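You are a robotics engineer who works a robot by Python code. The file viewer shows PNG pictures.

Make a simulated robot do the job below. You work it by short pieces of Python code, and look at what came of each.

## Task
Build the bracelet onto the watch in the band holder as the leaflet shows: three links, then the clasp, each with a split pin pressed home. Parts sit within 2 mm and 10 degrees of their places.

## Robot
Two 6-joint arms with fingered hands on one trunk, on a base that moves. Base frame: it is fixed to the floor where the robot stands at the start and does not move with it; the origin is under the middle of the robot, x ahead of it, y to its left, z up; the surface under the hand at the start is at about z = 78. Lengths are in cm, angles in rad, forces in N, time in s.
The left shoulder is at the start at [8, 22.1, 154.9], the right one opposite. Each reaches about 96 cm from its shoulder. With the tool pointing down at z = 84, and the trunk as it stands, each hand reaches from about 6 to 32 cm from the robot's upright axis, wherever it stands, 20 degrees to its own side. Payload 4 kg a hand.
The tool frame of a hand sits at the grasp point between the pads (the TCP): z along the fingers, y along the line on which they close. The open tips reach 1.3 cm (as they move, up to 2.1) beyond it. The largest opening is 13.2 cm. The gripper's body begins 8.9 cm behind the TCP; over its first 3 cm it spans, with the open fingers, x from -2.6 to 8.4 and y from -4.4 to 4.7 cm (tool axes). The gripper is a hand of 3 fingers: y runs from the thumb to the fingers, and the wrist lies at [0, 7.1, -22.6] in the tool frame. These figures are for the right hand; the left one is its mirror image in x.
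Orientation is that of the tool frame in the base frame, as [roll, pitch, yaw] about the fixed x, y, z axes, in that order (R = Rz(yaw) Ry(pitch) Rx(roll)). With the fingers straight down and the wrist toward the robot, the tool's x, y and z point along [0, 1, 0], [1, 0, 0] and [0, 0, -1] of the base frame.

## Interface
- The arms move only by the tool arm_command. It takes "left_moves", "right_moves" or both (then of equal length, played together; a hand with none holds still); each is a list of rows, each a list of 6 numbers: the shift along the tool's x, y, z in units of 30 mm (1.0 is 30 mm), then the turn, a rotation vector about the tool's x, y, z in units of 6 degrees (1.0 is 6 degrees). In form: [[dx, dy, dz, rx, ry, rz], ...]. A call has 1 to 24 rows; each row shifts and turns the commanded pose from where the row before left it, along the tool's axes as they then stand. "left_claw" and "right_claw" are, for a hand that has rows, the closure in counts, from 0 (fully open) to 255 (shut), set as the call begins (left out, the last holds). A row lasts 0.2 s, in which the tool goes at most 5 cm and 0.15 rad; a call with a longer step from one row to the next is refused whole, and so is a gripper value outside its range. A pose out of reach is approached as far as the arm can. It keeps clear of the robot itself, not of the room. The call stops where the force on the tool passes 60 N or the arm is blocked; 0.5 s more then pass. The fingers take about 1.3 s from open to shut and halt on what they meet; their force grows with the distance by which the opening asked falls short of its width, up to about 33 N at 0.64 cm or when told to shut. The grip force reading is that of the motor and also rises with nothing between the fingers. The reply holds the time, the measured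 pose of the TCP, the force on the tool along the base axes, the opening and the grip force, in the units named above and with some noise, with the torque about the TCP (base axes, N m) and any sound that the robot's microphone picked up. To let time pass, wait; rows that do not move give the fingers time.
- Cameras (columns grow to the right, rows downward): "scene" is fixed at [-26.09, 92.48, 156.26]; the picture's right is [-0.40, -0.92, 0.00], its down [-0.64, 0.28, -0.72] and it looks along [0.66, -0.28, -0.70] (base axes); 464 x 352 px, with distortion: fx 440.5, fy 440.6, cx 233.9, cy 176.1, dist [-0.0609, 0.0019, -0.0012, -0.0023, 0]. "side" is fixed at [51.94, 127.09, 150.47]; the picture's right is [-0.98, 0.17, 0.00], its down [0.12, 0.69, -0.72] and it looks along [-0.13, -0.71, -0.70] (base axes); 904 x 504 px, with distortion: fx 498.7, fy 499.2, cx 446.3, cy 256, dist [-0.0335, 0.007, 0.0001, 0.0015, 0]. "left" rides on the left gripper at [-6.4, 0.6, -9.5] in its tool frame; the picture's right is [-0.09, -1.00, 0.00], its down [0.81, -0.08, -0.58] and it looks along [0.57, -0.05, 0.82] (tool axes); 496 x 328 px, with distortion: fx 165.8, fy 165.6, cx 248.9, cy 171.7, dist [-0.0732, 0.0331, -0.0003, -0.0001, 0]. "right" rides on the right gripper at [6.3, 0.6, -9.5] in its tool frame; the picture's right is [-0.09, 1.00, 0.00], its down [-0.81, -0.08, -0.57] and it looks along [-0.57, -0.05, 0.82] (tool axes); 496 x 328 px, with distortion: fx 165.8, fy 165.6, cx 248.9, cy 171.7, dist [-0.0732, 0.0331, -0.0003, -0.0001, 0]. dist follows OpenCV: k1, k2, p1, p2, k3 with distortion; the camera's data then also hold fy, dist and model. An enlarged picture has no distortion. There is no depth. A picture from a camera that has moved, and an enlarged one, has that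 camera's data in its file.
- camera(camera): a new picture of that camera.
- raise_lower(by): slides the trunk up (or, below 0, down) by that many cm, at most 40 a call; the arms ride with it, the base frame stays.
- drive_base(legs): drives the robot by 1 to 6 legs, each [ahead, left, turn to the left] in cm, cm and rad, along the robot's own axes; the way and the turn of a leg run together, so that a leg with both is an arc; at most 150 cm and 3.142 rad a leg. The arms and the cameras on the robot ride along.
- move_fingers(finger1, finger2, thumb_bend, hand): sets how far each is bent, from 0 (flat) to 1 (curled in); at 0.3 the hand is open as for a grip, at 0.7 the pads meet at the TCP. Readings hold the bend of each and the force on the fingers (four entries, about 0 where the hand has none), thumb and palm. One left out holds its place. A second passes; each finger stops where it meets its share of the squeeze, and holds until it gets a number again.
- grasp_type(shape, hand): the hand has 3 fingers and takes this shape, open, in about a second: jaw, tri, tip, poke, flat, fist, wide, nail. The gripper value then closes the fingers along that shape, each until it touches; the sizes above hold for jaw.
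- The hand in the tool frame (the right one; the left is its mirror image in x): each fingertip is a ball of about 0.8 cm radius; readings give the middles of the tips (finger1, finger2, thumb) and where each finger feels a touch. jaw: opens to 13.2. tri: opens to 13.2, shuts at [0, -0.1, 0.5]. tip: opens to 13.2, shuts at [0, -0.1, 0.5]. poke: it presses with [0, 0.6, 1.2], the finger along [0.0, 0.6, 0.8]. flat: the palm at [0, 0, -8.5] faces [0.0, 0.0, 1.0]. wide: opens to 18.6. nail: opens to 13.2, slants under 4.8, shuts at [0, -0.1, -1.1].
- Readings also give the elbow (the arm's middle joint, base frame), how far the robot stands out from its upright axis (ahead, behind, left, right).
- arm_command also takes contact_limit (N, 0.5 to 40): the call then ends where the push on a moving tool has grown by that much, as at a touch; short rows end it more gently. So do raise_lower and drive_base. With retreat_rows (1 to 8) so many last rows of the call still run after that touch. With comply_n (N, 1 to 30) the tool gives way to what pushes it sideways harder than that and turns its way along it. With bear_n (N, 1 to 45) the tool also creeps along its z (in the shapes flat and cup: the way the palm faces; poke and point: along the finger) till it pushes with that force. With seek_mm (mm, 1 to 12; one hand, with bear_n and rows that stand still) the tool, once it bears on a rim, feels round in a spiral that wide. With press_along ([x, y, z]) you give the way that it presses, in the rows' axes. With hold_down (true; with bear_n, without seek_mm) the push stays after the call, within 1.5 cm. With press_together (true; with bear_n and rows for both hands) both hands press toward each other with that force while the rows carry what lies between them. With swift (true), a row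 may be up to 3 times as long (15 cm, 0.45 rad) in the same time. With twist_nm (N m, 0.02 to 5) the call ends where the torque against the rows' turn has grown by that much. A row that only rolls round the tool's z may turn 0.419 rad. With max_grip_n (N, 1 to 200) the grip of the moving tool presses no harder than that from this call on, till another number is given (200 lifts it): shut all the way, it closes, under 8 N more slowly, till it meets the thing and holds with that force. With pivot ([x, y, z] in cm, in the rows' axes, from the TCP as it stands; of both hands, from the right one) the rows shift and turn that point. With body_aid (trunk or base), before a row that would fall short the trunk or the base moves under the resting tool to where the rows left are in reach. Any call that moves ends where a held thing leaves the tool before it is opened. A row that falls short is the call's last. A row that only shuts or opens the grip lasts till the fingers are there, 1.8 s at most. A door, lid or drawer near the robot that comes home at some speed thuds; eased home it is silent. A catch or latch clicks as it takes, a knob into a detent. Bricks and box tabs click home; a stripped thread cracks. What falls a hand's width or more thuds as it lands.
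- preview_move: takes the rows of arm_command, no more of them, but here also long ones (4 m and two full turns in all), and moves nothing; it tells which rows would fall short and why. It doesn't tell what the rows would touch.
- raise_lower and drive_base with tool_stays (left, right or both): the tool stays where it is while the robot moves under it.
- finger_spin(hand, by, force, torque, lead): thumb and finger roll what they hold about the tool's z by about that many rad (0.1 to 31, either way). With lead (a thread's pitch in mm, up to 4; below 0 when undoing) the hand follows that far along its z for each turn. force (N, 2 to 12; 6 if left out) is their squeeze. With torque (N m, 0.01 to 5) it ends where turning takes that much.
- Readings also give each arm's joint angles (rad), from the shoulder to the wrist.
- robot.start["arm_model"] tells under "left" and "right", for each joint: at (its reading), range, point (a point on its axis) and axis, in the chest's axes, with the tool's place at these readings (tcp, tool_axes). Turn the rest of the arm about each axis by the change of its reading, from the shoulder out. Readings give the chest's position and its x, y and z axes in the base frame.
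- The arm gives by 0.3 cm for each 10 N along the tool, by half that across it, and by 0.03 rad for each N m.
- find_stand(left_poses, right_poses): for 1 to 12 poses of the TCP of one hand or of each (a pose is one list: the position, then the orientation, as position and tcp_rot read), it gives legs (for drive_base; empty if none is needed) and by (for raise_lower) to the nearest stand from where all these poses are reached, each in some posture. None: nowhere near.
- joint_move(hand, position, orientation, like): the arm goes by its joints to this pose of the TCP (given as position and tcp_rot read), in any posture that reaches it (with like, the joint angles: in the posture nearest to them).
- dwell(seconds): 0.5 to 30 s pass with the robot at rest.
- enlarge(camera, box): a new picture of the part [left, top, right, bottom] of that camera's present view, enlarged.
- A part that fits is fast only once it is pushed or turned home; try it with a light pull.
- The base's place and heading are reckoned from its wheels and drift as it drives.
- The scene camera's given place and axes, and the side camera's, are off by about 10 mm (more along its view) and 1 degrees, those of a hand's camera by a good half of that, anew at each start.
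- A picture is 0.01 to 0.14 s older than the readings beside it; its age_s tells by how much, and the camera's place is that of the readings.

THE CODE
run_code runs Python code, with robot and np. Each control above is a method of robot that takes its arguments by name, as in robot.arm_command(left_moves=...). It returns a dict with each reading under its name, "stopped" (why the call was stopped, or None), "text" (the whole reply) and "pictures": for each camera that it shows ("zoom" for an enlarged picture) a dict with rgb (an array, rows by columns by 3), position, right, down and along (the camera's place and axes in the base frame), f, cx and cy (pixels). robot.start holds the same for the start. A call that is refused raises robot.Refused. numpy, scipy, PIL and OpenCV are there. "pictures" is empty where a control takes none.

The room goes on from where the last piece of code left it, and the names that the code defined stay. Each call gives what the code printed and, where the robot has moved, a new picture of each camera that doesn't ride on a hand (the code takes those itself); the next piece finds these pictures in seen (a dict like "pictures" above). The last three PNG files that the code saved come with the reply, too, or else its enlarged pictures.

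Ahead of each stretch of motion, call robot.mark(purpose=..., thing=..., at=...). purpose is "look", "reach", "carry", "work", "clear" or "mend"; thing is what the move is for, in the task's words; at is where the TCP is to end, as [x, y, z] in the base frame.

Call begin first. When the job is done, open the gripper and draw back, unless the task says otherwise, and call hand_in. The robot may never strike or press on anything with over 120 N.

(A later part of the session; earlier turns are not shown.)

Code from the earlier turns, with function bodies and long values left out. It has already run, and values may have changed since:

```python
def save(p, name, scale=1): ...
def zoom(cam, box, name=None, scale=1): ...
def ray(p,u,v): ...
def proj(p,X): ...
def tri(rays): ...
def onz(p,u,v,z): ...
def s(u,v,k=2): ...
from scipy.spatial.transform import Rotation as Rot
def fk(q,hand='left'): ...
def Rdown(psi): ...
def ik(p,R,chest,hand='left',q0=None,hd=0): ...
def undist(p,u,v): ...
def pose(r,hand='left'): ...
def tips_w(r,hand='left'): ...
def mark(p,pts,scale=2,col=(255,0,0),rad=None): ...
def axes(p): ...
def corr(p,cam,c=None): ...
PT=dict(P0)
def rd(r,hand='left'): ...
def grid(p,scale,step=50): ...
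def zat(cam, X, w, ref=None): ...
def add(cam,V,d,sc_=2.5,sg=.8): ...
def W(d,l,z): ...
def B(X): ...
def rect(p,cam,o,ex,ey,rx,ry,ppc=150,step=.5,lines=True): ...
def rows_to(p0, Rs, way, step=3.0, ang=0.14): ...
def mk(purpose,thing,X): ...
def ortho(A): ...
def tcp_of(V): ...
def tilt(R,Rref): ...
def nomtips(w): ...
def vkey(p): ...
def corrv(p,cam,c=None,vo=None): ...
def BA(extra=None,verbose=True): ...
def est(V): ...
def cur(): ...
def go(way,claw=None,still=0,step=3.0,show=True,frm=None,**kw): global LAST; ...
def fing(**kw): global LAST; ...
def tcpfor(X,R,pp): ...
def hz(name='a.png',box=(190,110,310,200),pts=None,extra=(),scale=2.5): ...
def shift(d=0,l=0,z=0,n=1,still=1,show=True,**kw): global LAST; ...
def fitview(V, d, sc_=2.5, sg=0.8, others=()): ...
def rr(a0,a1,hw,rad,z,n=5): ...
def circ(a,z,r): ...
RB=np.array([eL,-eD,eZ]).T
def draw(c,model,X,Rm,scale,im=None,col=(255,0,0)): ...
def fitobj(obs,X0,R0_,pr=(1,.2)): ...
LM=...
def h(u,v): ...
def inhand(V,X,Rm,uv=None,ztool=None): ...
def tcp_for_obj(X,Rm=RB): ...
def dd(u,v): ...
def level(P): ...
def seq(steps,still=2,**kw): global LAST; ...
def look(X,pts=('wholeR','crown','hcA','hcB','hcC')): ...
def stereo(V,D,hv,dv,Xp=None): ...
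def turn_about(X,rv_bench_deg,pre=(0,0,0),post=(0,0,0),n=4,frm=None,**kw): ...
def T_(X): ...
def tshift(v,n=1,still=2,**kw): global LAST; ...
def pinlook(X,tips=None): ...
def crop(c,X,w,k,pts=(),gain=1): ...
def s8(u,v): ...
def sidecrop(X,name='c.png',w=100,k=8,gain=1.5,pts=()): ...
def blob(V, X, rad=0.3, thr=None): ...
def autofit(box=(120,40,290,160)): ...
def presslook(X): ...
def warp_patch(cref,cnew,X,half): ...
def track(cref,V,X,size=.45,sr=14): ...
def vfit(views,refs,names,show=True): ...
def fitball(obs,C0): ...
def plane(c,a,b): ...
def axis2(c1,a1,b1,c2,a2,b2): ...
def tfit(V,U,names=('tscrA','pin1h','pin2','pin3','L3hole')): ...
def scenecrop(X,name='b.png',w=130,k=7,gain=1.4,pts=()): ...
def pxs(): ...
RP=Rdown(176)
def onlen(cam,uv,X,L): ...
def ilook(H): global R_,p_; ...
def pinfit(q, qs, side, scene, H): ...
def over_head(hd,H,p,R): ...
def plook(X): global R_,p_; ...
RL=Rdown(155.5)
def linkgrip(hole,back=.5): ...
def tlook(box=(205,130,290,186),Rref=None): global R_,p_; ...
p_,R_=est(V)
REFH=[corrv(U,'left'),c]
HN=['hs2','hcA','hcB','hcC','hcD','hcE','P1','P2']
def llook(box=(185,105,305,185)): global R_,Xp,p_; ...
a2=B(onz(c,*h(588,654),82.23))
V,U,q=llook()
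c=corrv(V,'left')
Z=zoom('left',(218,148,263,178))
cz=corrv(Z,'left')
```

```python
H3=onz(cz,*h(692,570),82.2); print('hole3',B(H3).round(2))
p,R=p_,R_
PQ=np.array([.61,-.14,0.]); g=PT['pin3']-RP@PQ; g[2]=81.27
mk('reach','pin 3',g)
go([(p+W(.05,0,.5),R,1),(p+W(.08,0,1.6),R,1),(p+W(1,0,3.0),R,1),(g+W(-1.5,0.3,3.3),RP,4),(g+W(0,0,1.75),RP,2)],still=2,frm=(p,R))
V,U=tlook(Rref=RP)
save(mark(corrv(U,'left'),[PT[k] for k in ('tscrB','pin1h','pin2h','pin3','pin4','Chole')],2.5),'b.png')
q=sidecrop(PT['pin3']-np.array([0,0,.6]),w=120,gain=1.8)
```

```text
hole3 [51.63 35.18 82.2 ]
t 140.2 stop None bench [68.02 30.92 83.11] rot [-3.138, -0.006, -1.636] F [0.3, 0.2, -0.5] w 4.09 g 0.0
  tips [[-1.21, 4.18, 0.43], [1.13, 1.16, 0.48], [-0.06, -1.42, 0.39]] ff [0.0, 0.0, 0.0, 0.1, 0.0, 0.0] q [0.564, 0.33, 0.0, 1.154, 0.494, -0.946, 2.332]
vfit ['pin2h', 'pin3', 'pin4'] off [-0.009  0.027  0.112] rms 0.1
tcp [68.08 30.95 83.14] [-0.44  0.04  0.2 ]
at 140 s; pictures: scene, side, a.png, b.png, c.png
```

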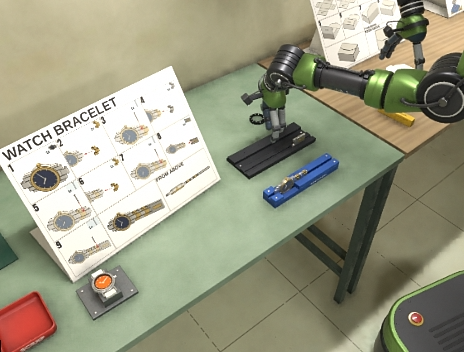

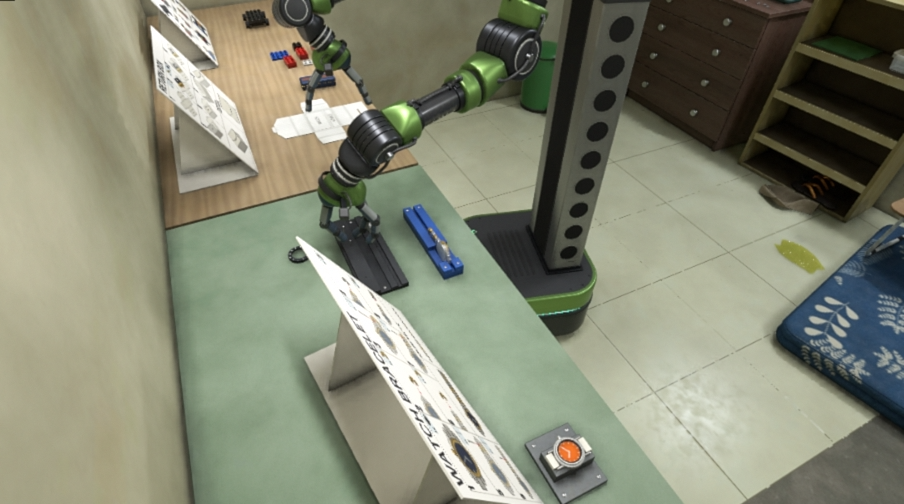

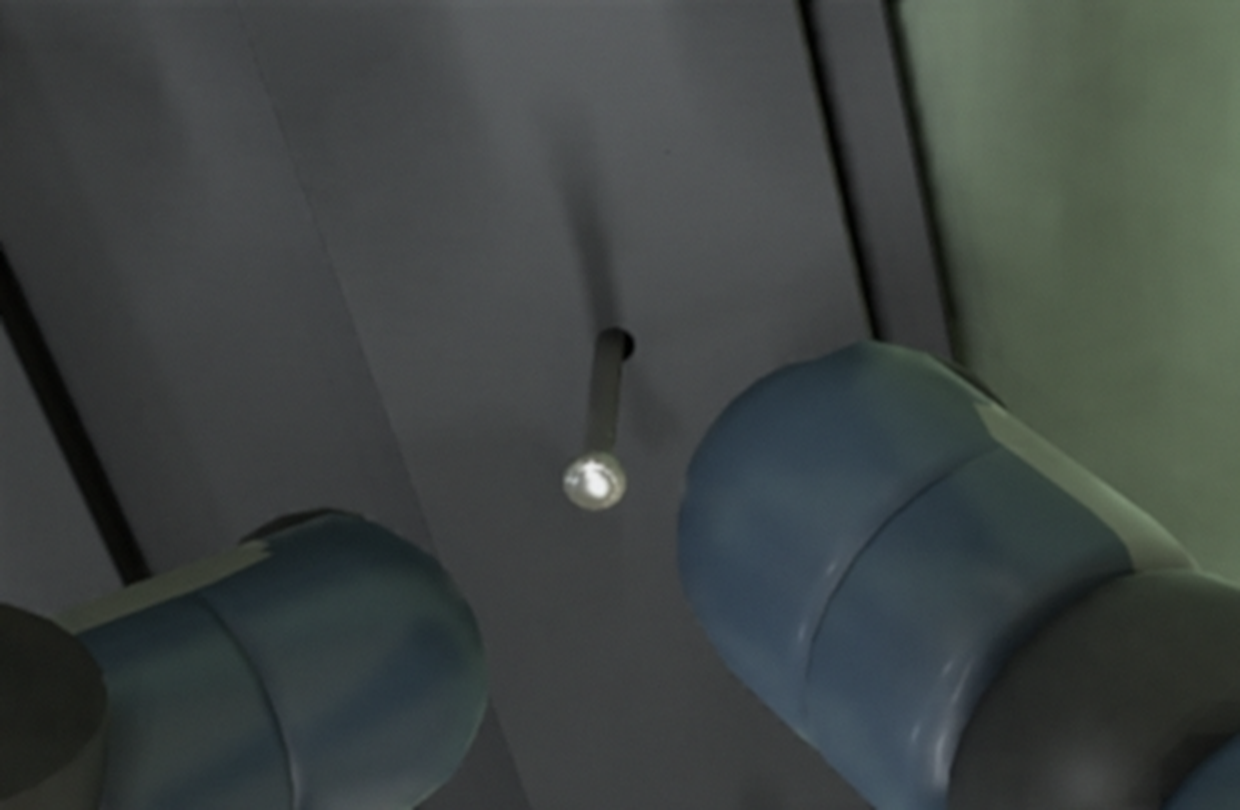

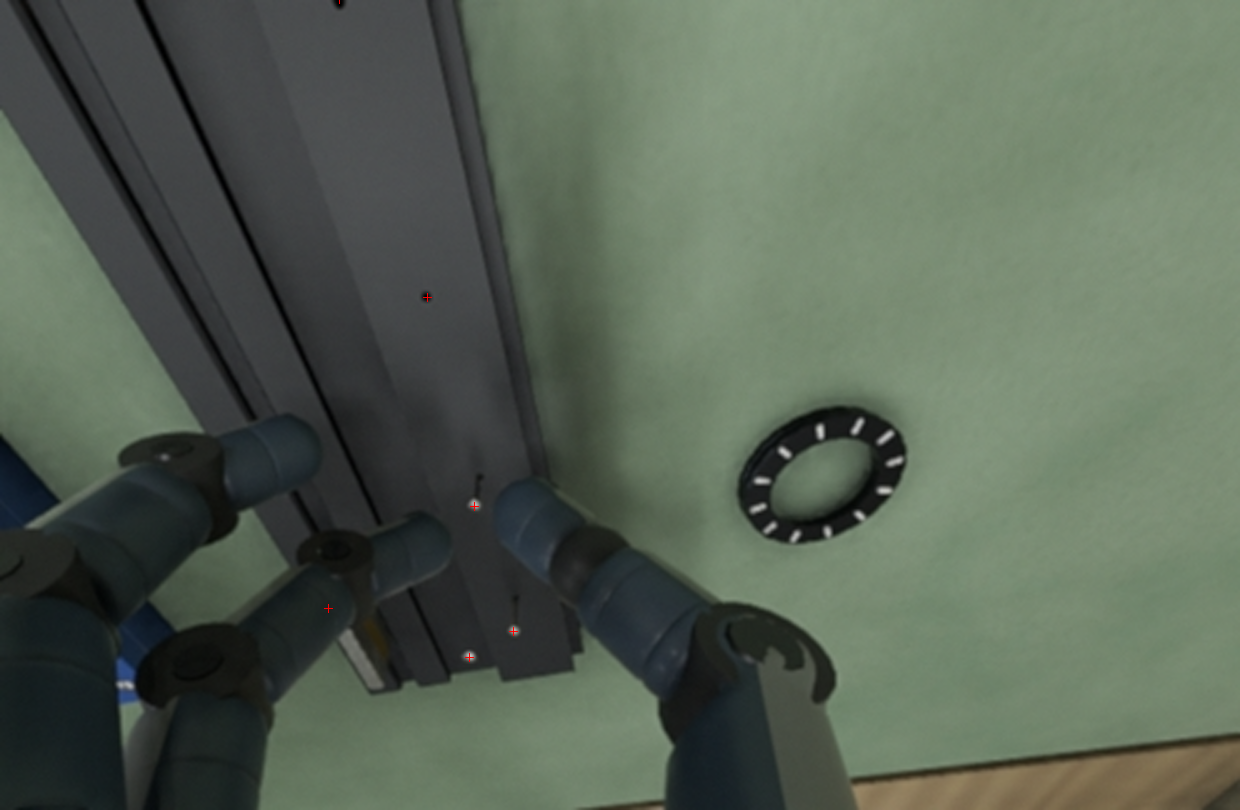

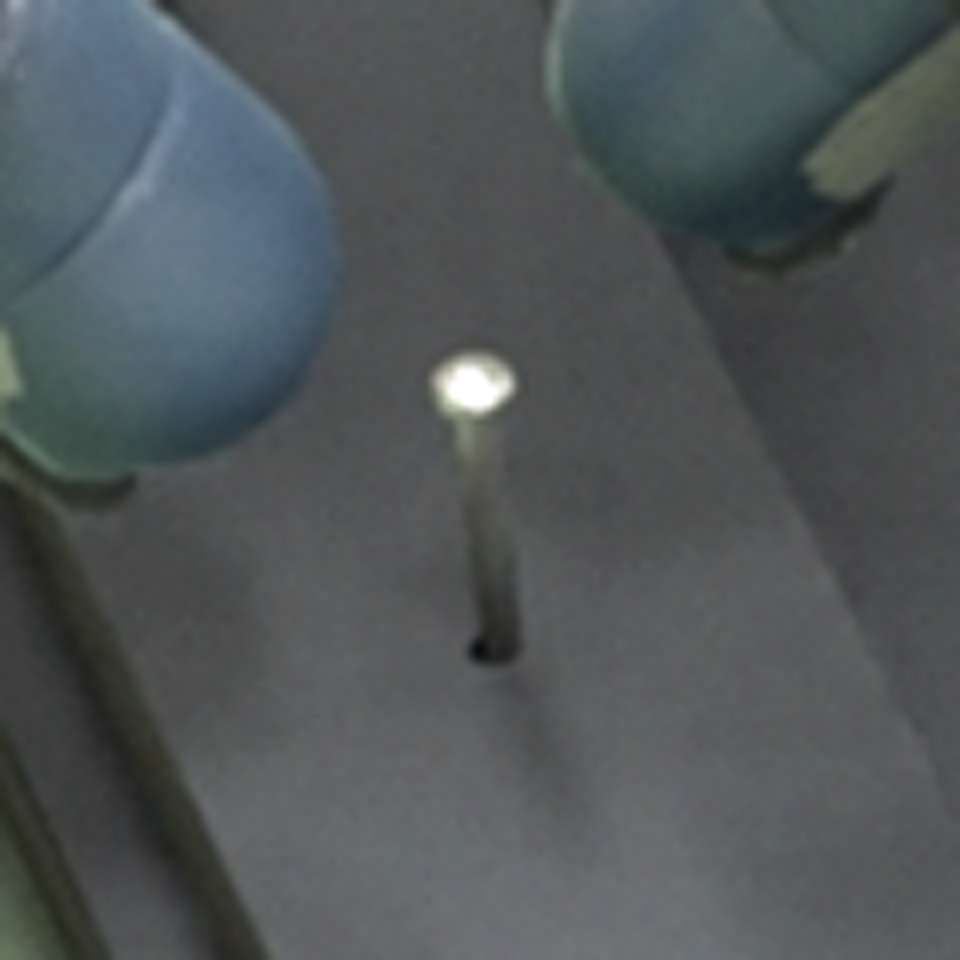

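```python
c=corrv(V,'left'); PT['pin3h']=onz(c,*h(616,345),79.8); print(B(onz(c,*h(595,481),81.29)).round(2),B(PT['pin3']).round(2),B(PT['pin3h']).round(2))
REFT=[corrv(U,'left')]
PQ=np.array([.58,-.11,0.]); pp=PT['pin3']*.75+PT['pin3h']*.25; g=pp-RP@PQ; g[2]=81.29
go([(g+W(0,0,.7),RP,1),(g,RP,2)],still=2,frm=(p_,R_))
def tlook(box=(205,130,290,186),Rref=None,names=('pin2h','tscrB','pin4')):
    global p_,R_
    V=zoom('left',box); U=zoom('left',(100,0,496,262)); vfit([U],REFT,list(names)); p_,R_=est(V)
    print('tcp',B(p_).round(2),tilt(R_,RL if Rref is None else Rref)); save(V,'a.png',2.5); return V,U
V,U=tlook(Rref=RP,names=('pin2h','tscrB','pin3','pin4')); print('pin in tool',T_(pp),'err',B(g-p_).round(2))
c=corrv(V,'left'); save(mark(c,[PT['pin3'],PT['pin3h']],2.5),'a.png')
```

```text
[67.99 30.15 81.29] [67.95 30.16 81.29] [68.08 30.14 79.8 ]
t 141.2 stop None bench [68.07 30.82 81.28] rot [3.14, 0.006, -1.638] F [0.7, 0.3, 0.0] w 4.09 g 0.1
  tips [[-1.21, 4.18, 0.43], [1.13, 1.16, 0.48], [-0.06, -1.42, 0.39]] ff [0.0, 0.1, 0.1, 0.0, 0.1, 0.0] q [0.553, 0.339, 0.0, 1.087, 0.497, -0.887, 2.307]
vfit ['pin2h', 'tscrB', 'pin3', 'pin4'] off [-0.01   0.036 -0.021] rms 0.07
tcp [68.03 30.73 81.29] [ 0.28 -0.04  0.2 ]
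pin in tool [ 0.562 -0.146  0.37 ] err [0.04 0.01 0.  ]
at 141 s; pictures: scene, side, a.png
```

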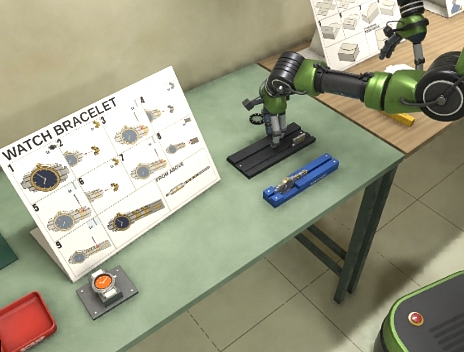

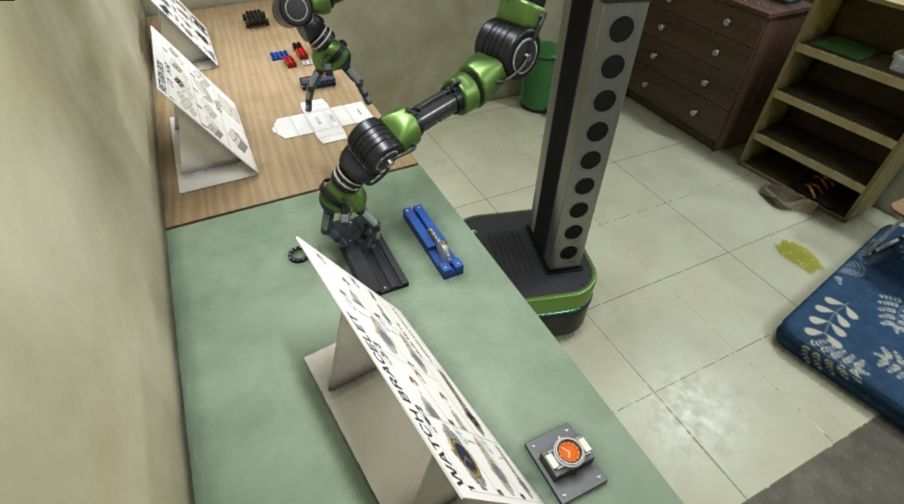

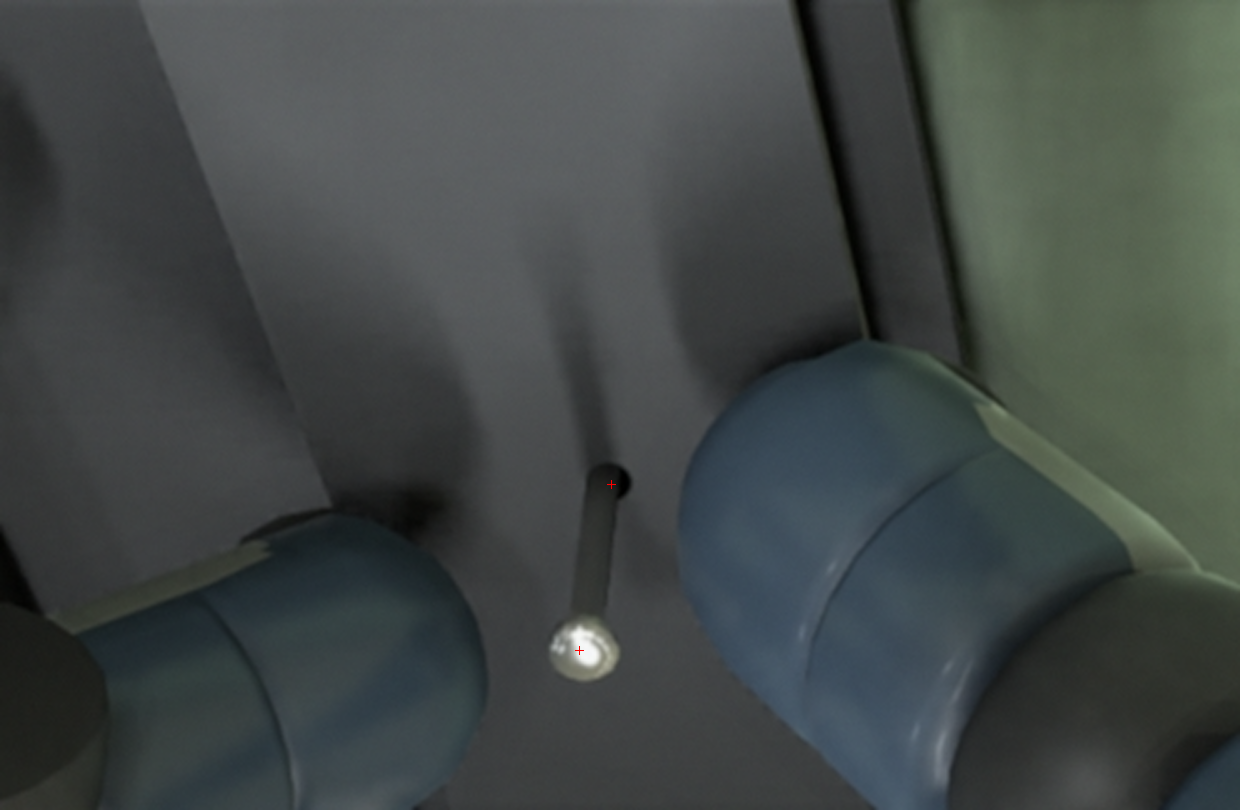

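```python
seq([(.04,-.005,0,1)],still=0)
fing(finger2=.709,thumb_bend=.697)
V,U=tlook(Rref=RP,names=('pin2h','tscrB','pin4')); print('pin in tool',T_(pp),'err',B(g-p_).round(2))
```

```text
t 141.7 stop None bench [68.12 30.8  81.23] rot [3.14, 0.006, -1.638] F [-0.2, 0.2, 0.5] w 4.09 g 0.1
  tips [[-1.21, 4.18, 0.43], [1.13, 1.16, 0.48], [-0.06, -1.42, 0.39]] ff [0.0, 0.0, 0.1, 0.0, 0.0, 0.0] q [0.553, 0.34, 0.0, 1.084, 0.497, -0.885, 2.307]
   None []
t 142.5 stop None bench [68.04 30.64 81.19] rot [3.14, 0.006, -1.638] F [0.2, -0.1, 0.3] w 3.76 g 0.0
  tips [[-1.21, 4.18, 0.43], [1.2, 0.79, 0.46], [-0.03, -1.07, 0.35]] ff [0.1, 0.0, 0.0, 0.0, 0.1, 0.0] q [0.553, 0.34, 0.0, 1.084, 0.497, -0.885, 2.307]
  bend [0.5, 0.7, 0.69] []
vfit ['pin2h', 'tscrB', 'pin4'] off [-0.073 -0.022  0.064] rms 0.08
tcp [68.09 30.71 81.26] [0.37 0.01 0.12]
pin in tool [ 0.565 -0.082  0.346] err [-0.02  0.03  0.03]
at 143 s; pictures: scene, side, a.png
```

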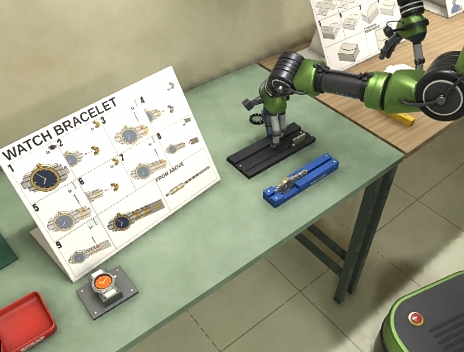

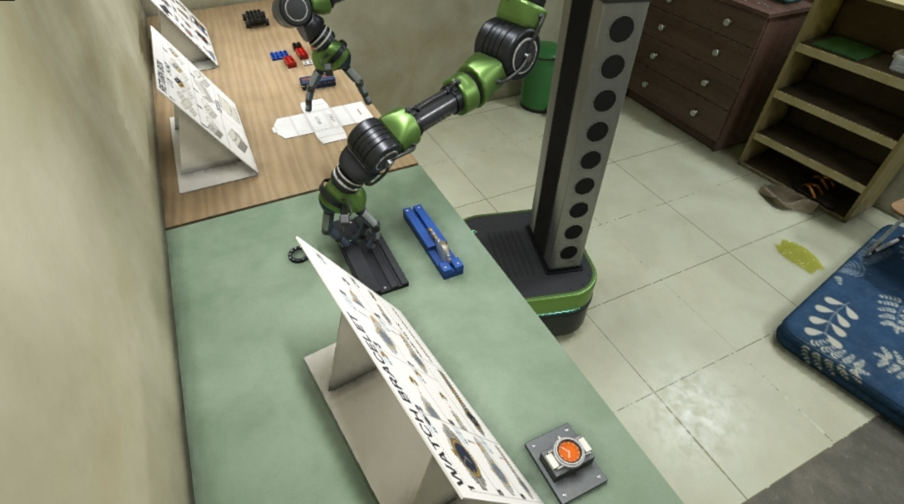

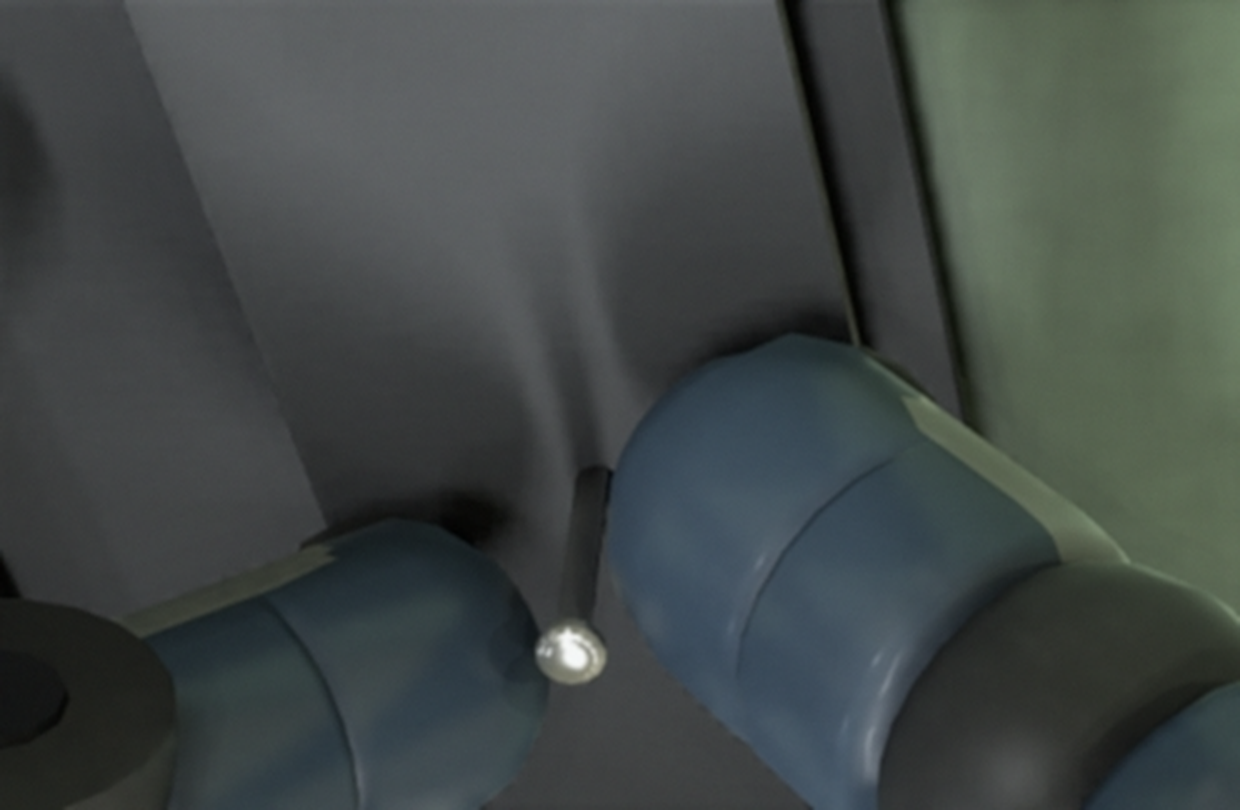

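```python
fing(finger2=.724,thumb_bend=.711)
V,U=tlook(Rref=RP,names=('pin2h','tscrB','pin4'))
q=sidecrop(PT['pin3']-np.array([0,0,.6]),w=120,gain=1.8)
```

```text
t 143.9 stop None bench [68.05 30.64 81.19] rot [3.14, 0.006, -1.638] F [-0.1, 0.1, 1.2] w 3.42 g 1.3
  tips [[-1.21, 4.18, 0.43], [1.17, 0.41, 0.27], [-0.05, -0.77, 0.3]] ff [0.0, 1.2, 0.0, 0.1, 1.4, 0.0] q [0.553, 0.34, 0.0, 1.084, 0.497, -0.885, 2.307]
  bend [0.5, 0.72, 0.72] [('left_touch', [None, [0.61, 0.16, 0.17], [0.46, -0.15, 0.33]])]
vfit ['pin2h', 'tscrB', 'pin4'] off [-0.069 -0.022  0.058] rms 0.08
tcp [68.1  30.71 81.26] [ 0.37 -0.    0.12]
at 144 s; pictures: scene, side, a.png, c.png
```

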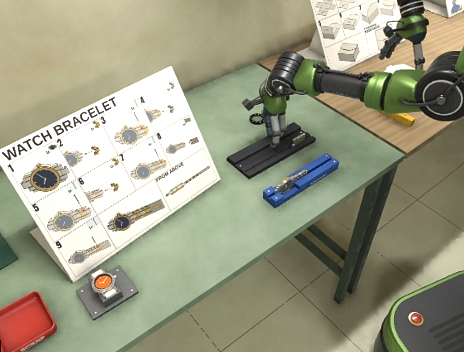

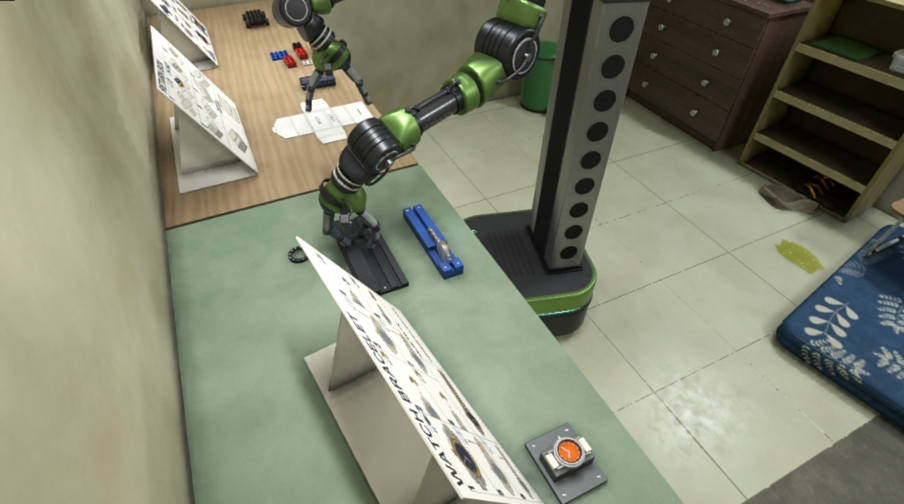

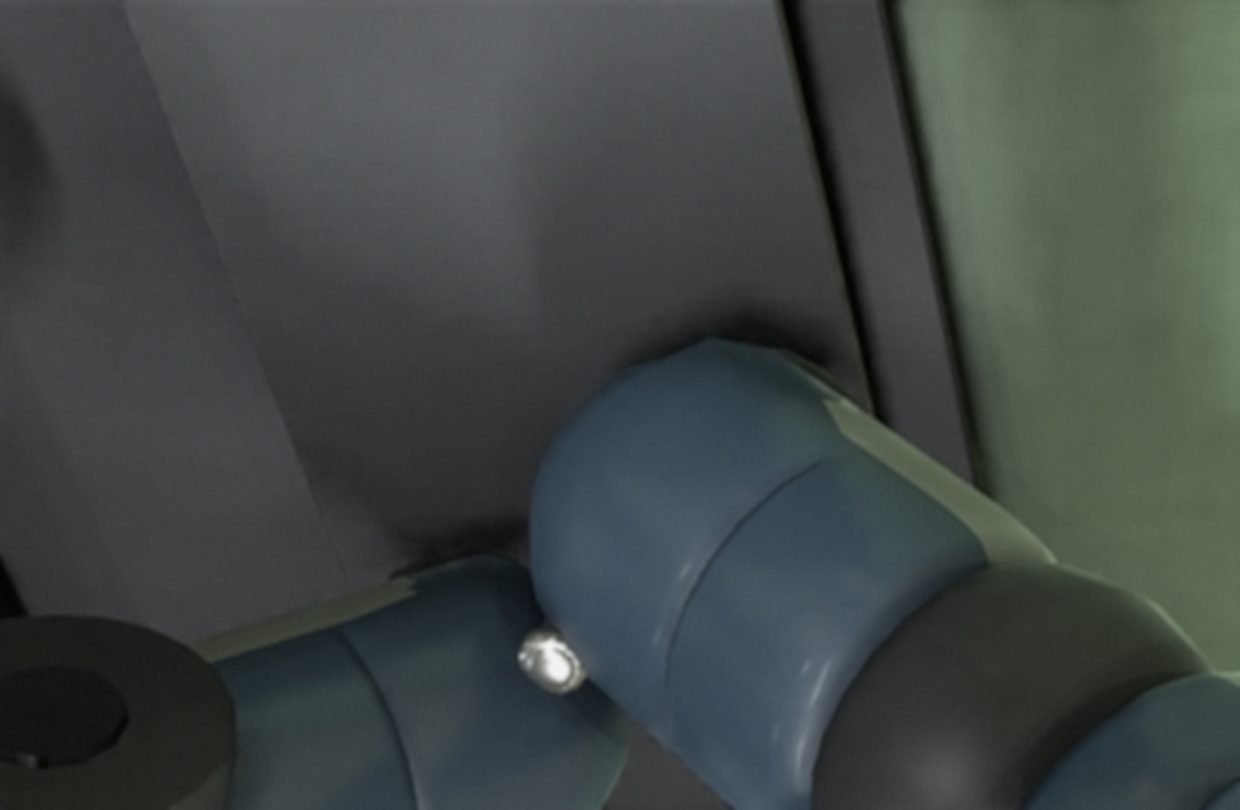

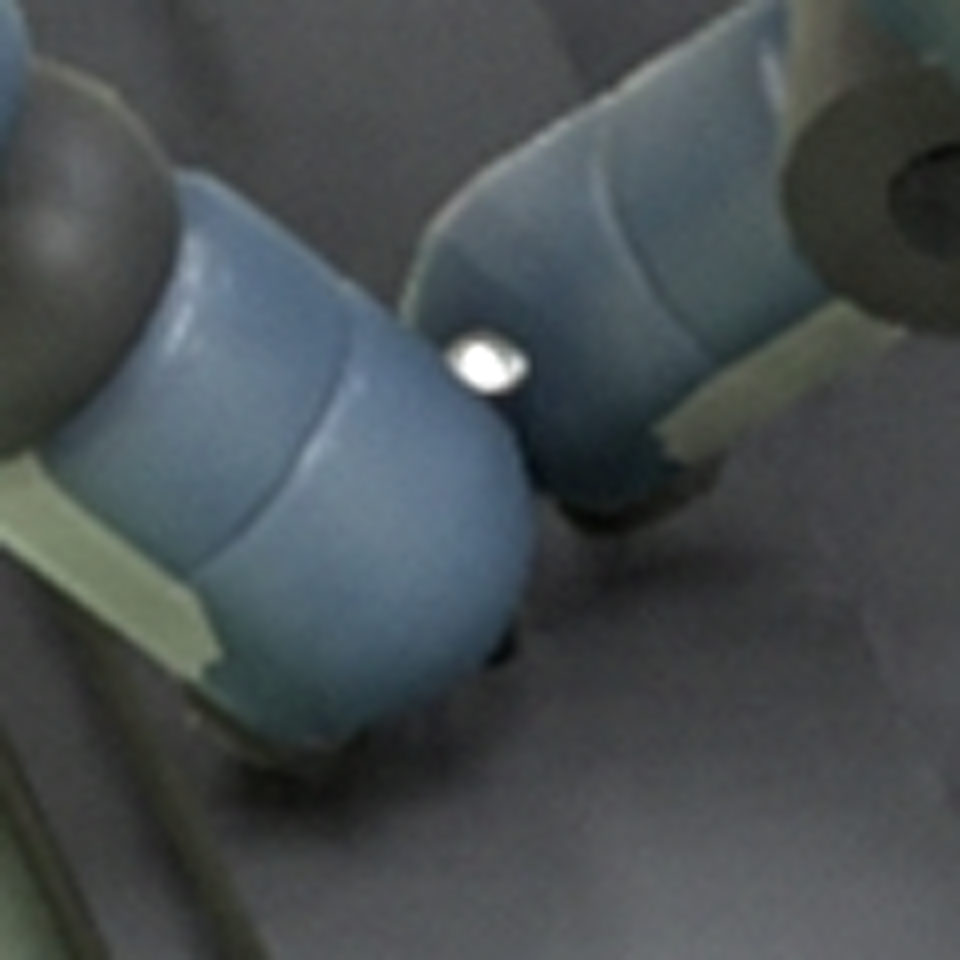

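```python
mk('carry','pin 3',H3+W(.15,.35,1.55))
seq([(0,0,.9,4),(0,0,.9,2)],still=1)
V,U=tlook(box=(205,135,290,191),Rref=RP,names=('pin2h','tscrB','pin4')); c=corrv(V,'left')
q=sidecrop(p_+R_@np.array([.55,0,1.0]),w=120,gain=1.8)
```

```text
t 145.5 stop None bench [68.07 30.55 82.94] rot [3.14, 0.006, -1.638] F [-0.4, 0.2, -0.5] w 3.48 g 1.6
  tips [[-1.21, 4.18, 0.43], [1.17, 0.41, 0.27], [0.0, -0.81, 0.32]] ff [0.1, 1.2, 0.0, 0.0, 1.2, 0.0] q [0.552, 0.328, 0.0, 1.154, 0.475, -0.935, 2.342]
   [None, [0.52, 0.04, 0.19], [0.42, -0.11, 0.13]] []
vfit ['pin2h', 'tscrB', 'pin4'] off [ 0.047 -0.002  0.018] rms 0.06
tcp [68.16 30.65 83.  ] [ 0.27 -0.04  0.19]
at 146 s; pictures: scene, side, a.png, c.png
```

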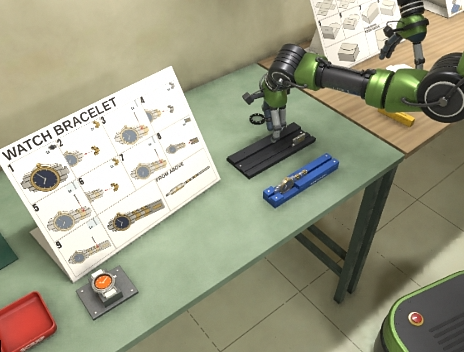

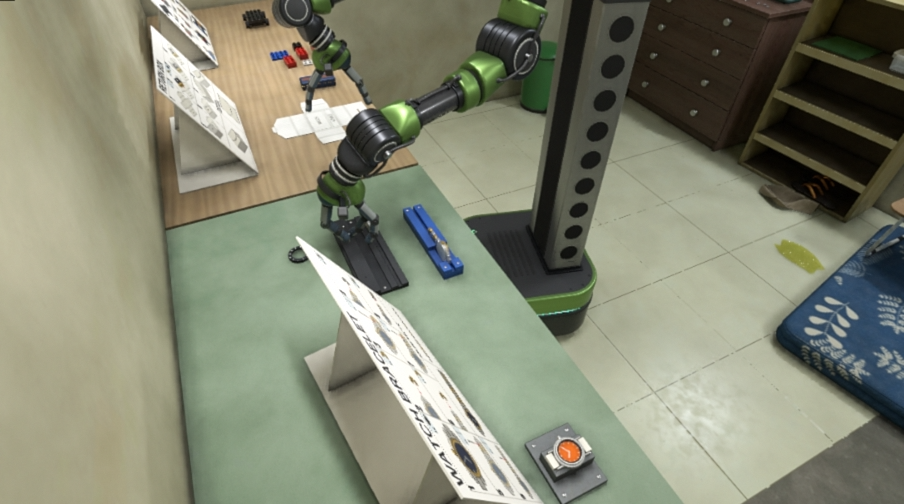

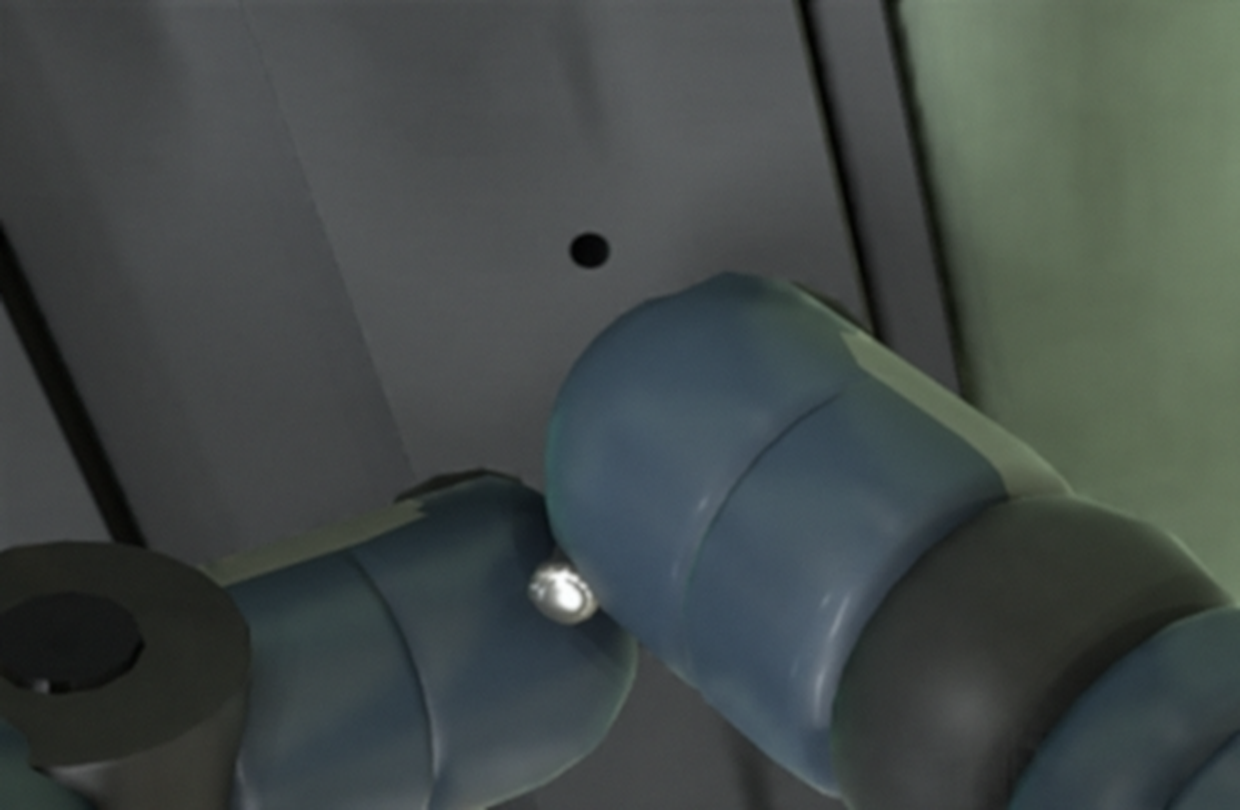

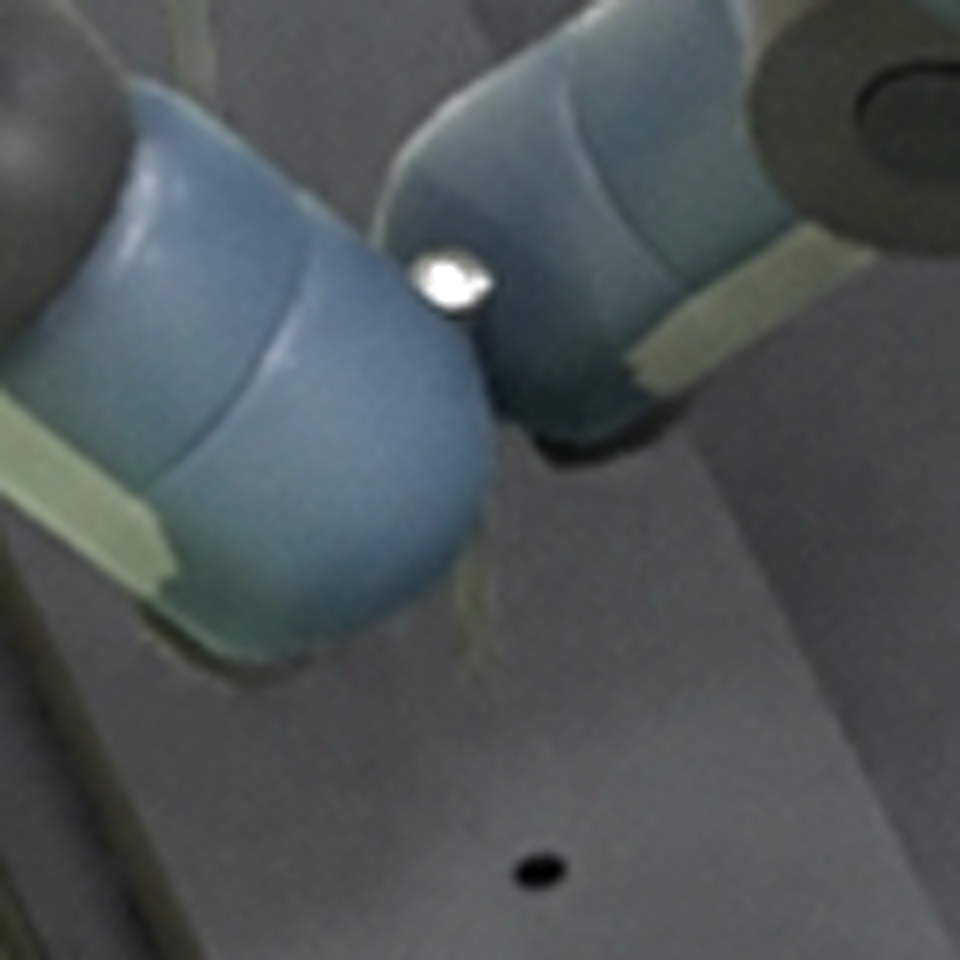

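```python
headT=T_(onz(c,*h(564,592),p_[2]+.24)); tipT=headT+np.array([.05,-.13,2.39]); print(headT,tipT)
a=B(RP@(headT-tipT)); a/=np.linalg.norm(a); Re=Rot.from_rotvec(W(a[1],-a[0],0)).as_matrix()@RP; print(tilt(Re,RP))
pe=H3+W(0,0,.6)-Re@tipT; p,R=p_,R_
go([(p+W(-1,0,1.2),R,1),(p+W(-4,1,2.4),R,1),(pe+W(3,-.6,.9),Re,3),(pe+W(.6,0,.5),Re,1),(pe,Re,2)],still=2,frm=(p,R))
def ilook(H):
    global p_,R_
    V=zoom('left',(195,120,290,183)); U=zoom('left',(60,0,360,198)); vfit([U,V],REFH,HN); p_,R_=est(V)
    print('tcp',B(p_).round(2),'pred tip',B(p_+R_@tipT).round(2),'hole',B(H).round(2))
    save(V,'a.png',2.5); q=sidecrop(H+W(0,0,1.2),w=120,gain=1.5); qs=scenecrop(H+W(0,0,.8),w=110,k=8); return V,U,q,qs
V,U,q,qs=ilook(H3)
```

```text
[ 0.481 -0.044 -0.242] [ 0.531 -0.174  2.148]
[2.17 2.53 0.  ]
t 147.6 stop None bench [51.63 35.89 85.09] rot [3.089, 0.022, -1.643] F [-0.7, 0.5, 0.8] w 3.48 g 1.5
  tips [[-1.21, 4.18, 0.43], [1.17, 0.41, 0.27], [0.0, -0.81, 0.32]] ff [0.0, 1.1, 0.0, 0.0, 1.2, 0.0] q [0.787, -0.037, 0.0, 1.688, 0.492, -1.22, 2.206]
vfit ['hs2', 'hcE', 'P1', 'P2', 'P1'] off [ 0.057 -0.129  0.057] rms 0.24
tcp [51.67 35.79 85.13] pred tip [51.56 35.31 82.97] hole [51.63 35.18 82.2 ]
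at 148 s; pictures: scene, side, a.png, c.png, b.png
```

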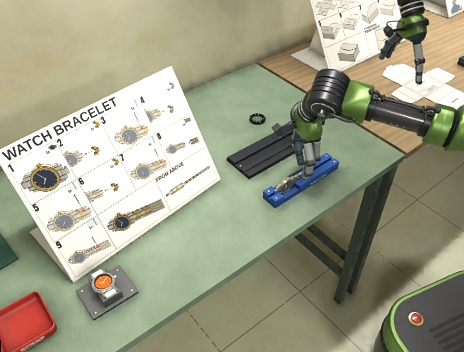

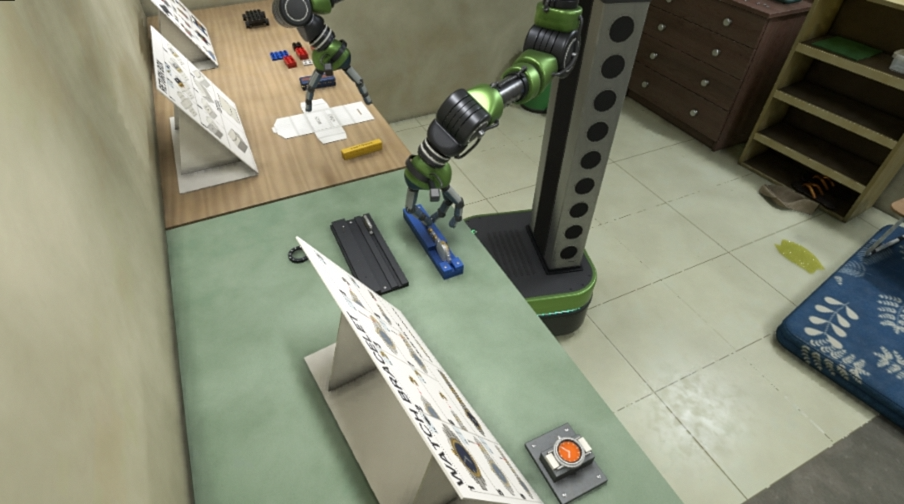

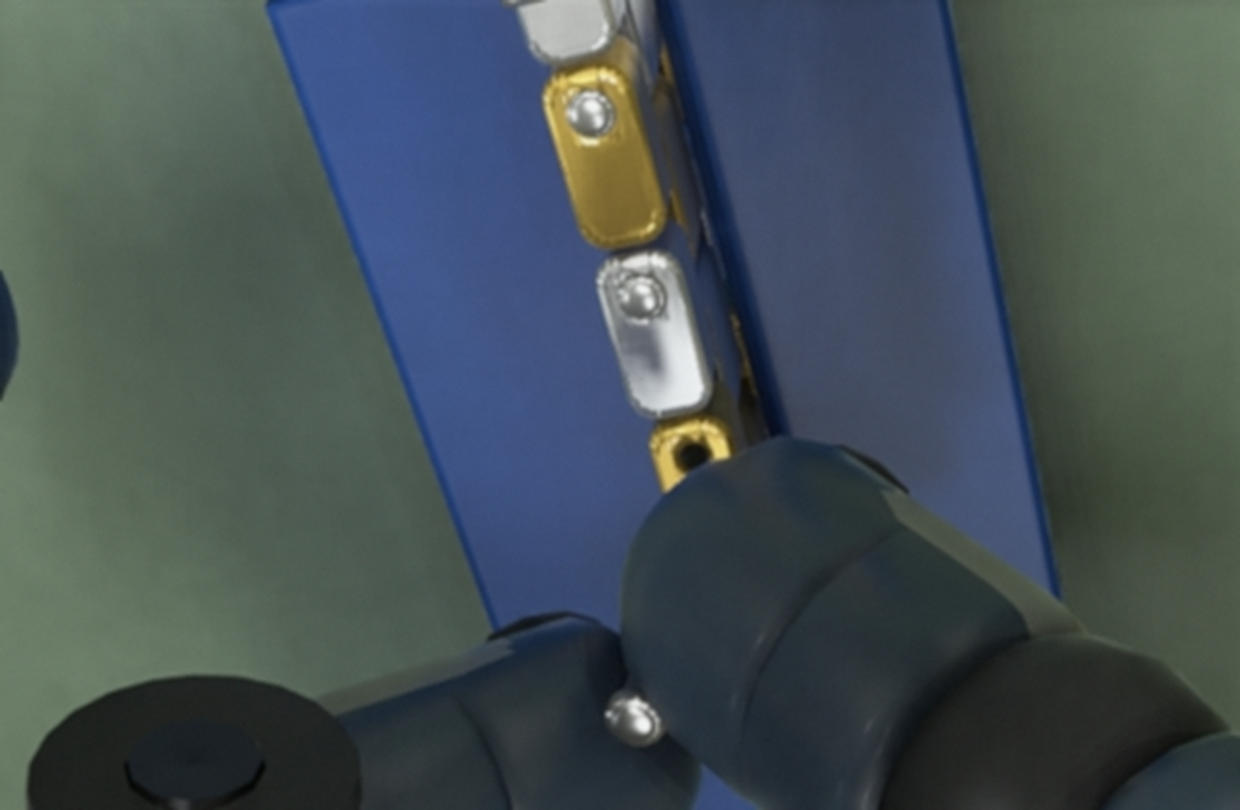

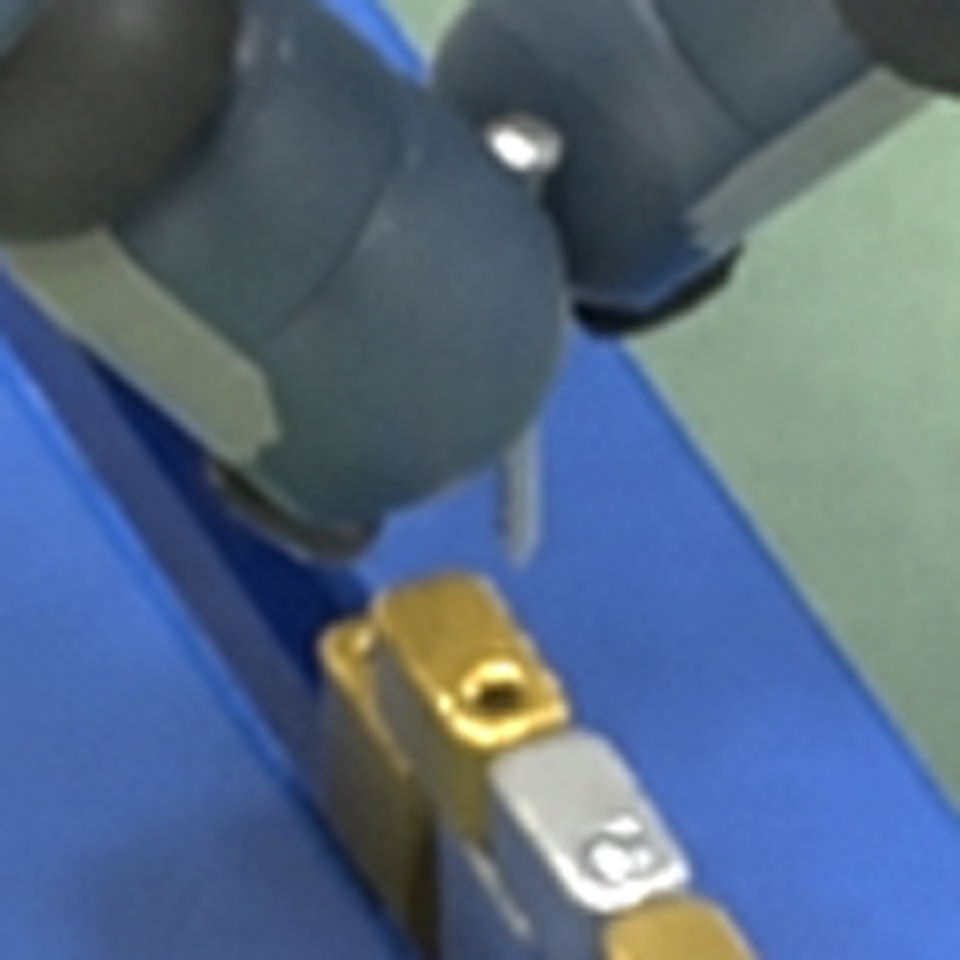

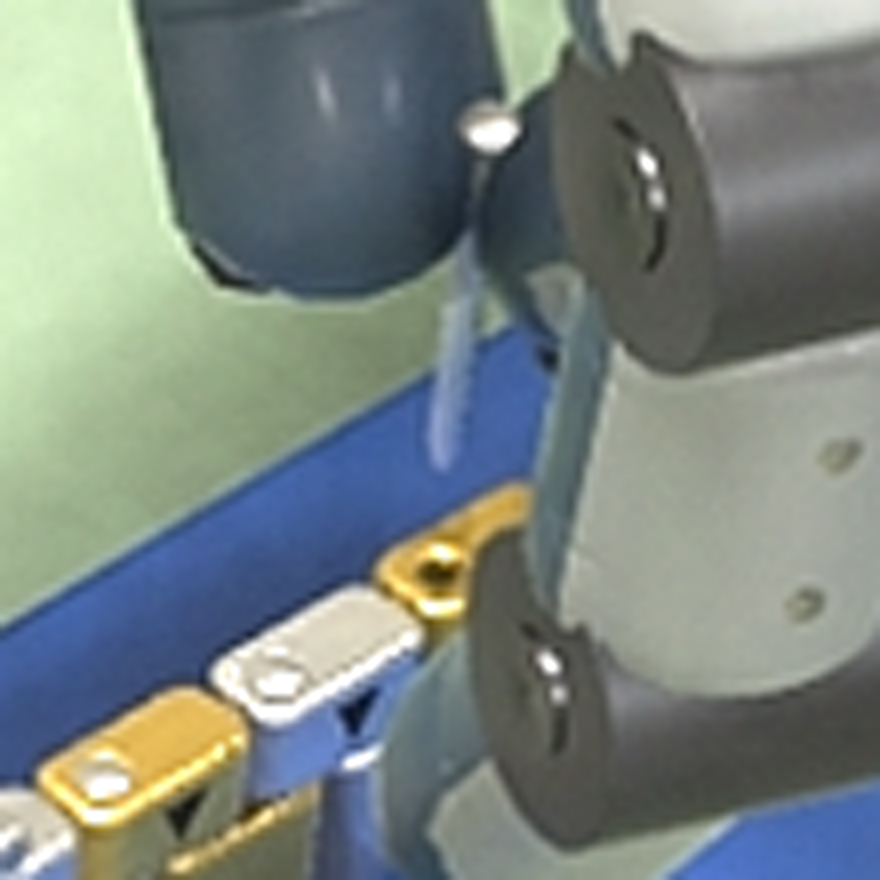

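```python
sh,ch=(496,692),(439,568)
o=pinfit(q,qs,dict(head=(523,143),tip=(520,567),hole=sh),dict(head=(491,126),tip=(441,468),hole=ch),H3)
tipT=T_(o['tip']); d=np.array([-.01,0,.25])-B(o['tip']-H3)
seq([(*d,3)],still=2)
V,U,q,qs=ilook(H3)
```

```text
head [-0.078  0.181  3.22 ] 0.008 tool [ 0.434 -0.016 -0.301]
tip [-0.05   0.159  0.829] 0.006 tool [ 0.495 -0.177  2.085]
len 2.39 axis [-0.012  0.009  1.   ]
offs [-4.  5.] [-8. -3.]
t 148.8 stop None bench [51.75 35.47 84.37] rot [3.089, 0.022, -1.643] F [-0.4, 0.0, 0.1] w 3.48 g 1.1
  tips [[-1.21, 4.18, 0.43], [1.17, 0.41, 0.27], [0.0, -0.81, 0.32]] ff [0.1, 1.1, 0.0, 0.1, 1.1, 0.0] q [0.778, -0.038, 0.0, 1.665, 0.492, -1.197, 2.204]
  meanF bench [ 0.7  -0.16  0.25]
   [None, [0.64, -0.01, 0.18], [0.39, -0.11, 0.14]] []
vfit ['hcE', 'P1', 'P2', 'P1', 'P2'] off [ 0.047 -0.088  0.062] rms 0.19
tcp [51.74 35.49 84.38] pred tip [51.65 35.04 82.28] hole [51.63 35.18 82.2 ]
at 149 s; pictures: scene, side, a.png, c.png, b.png
```

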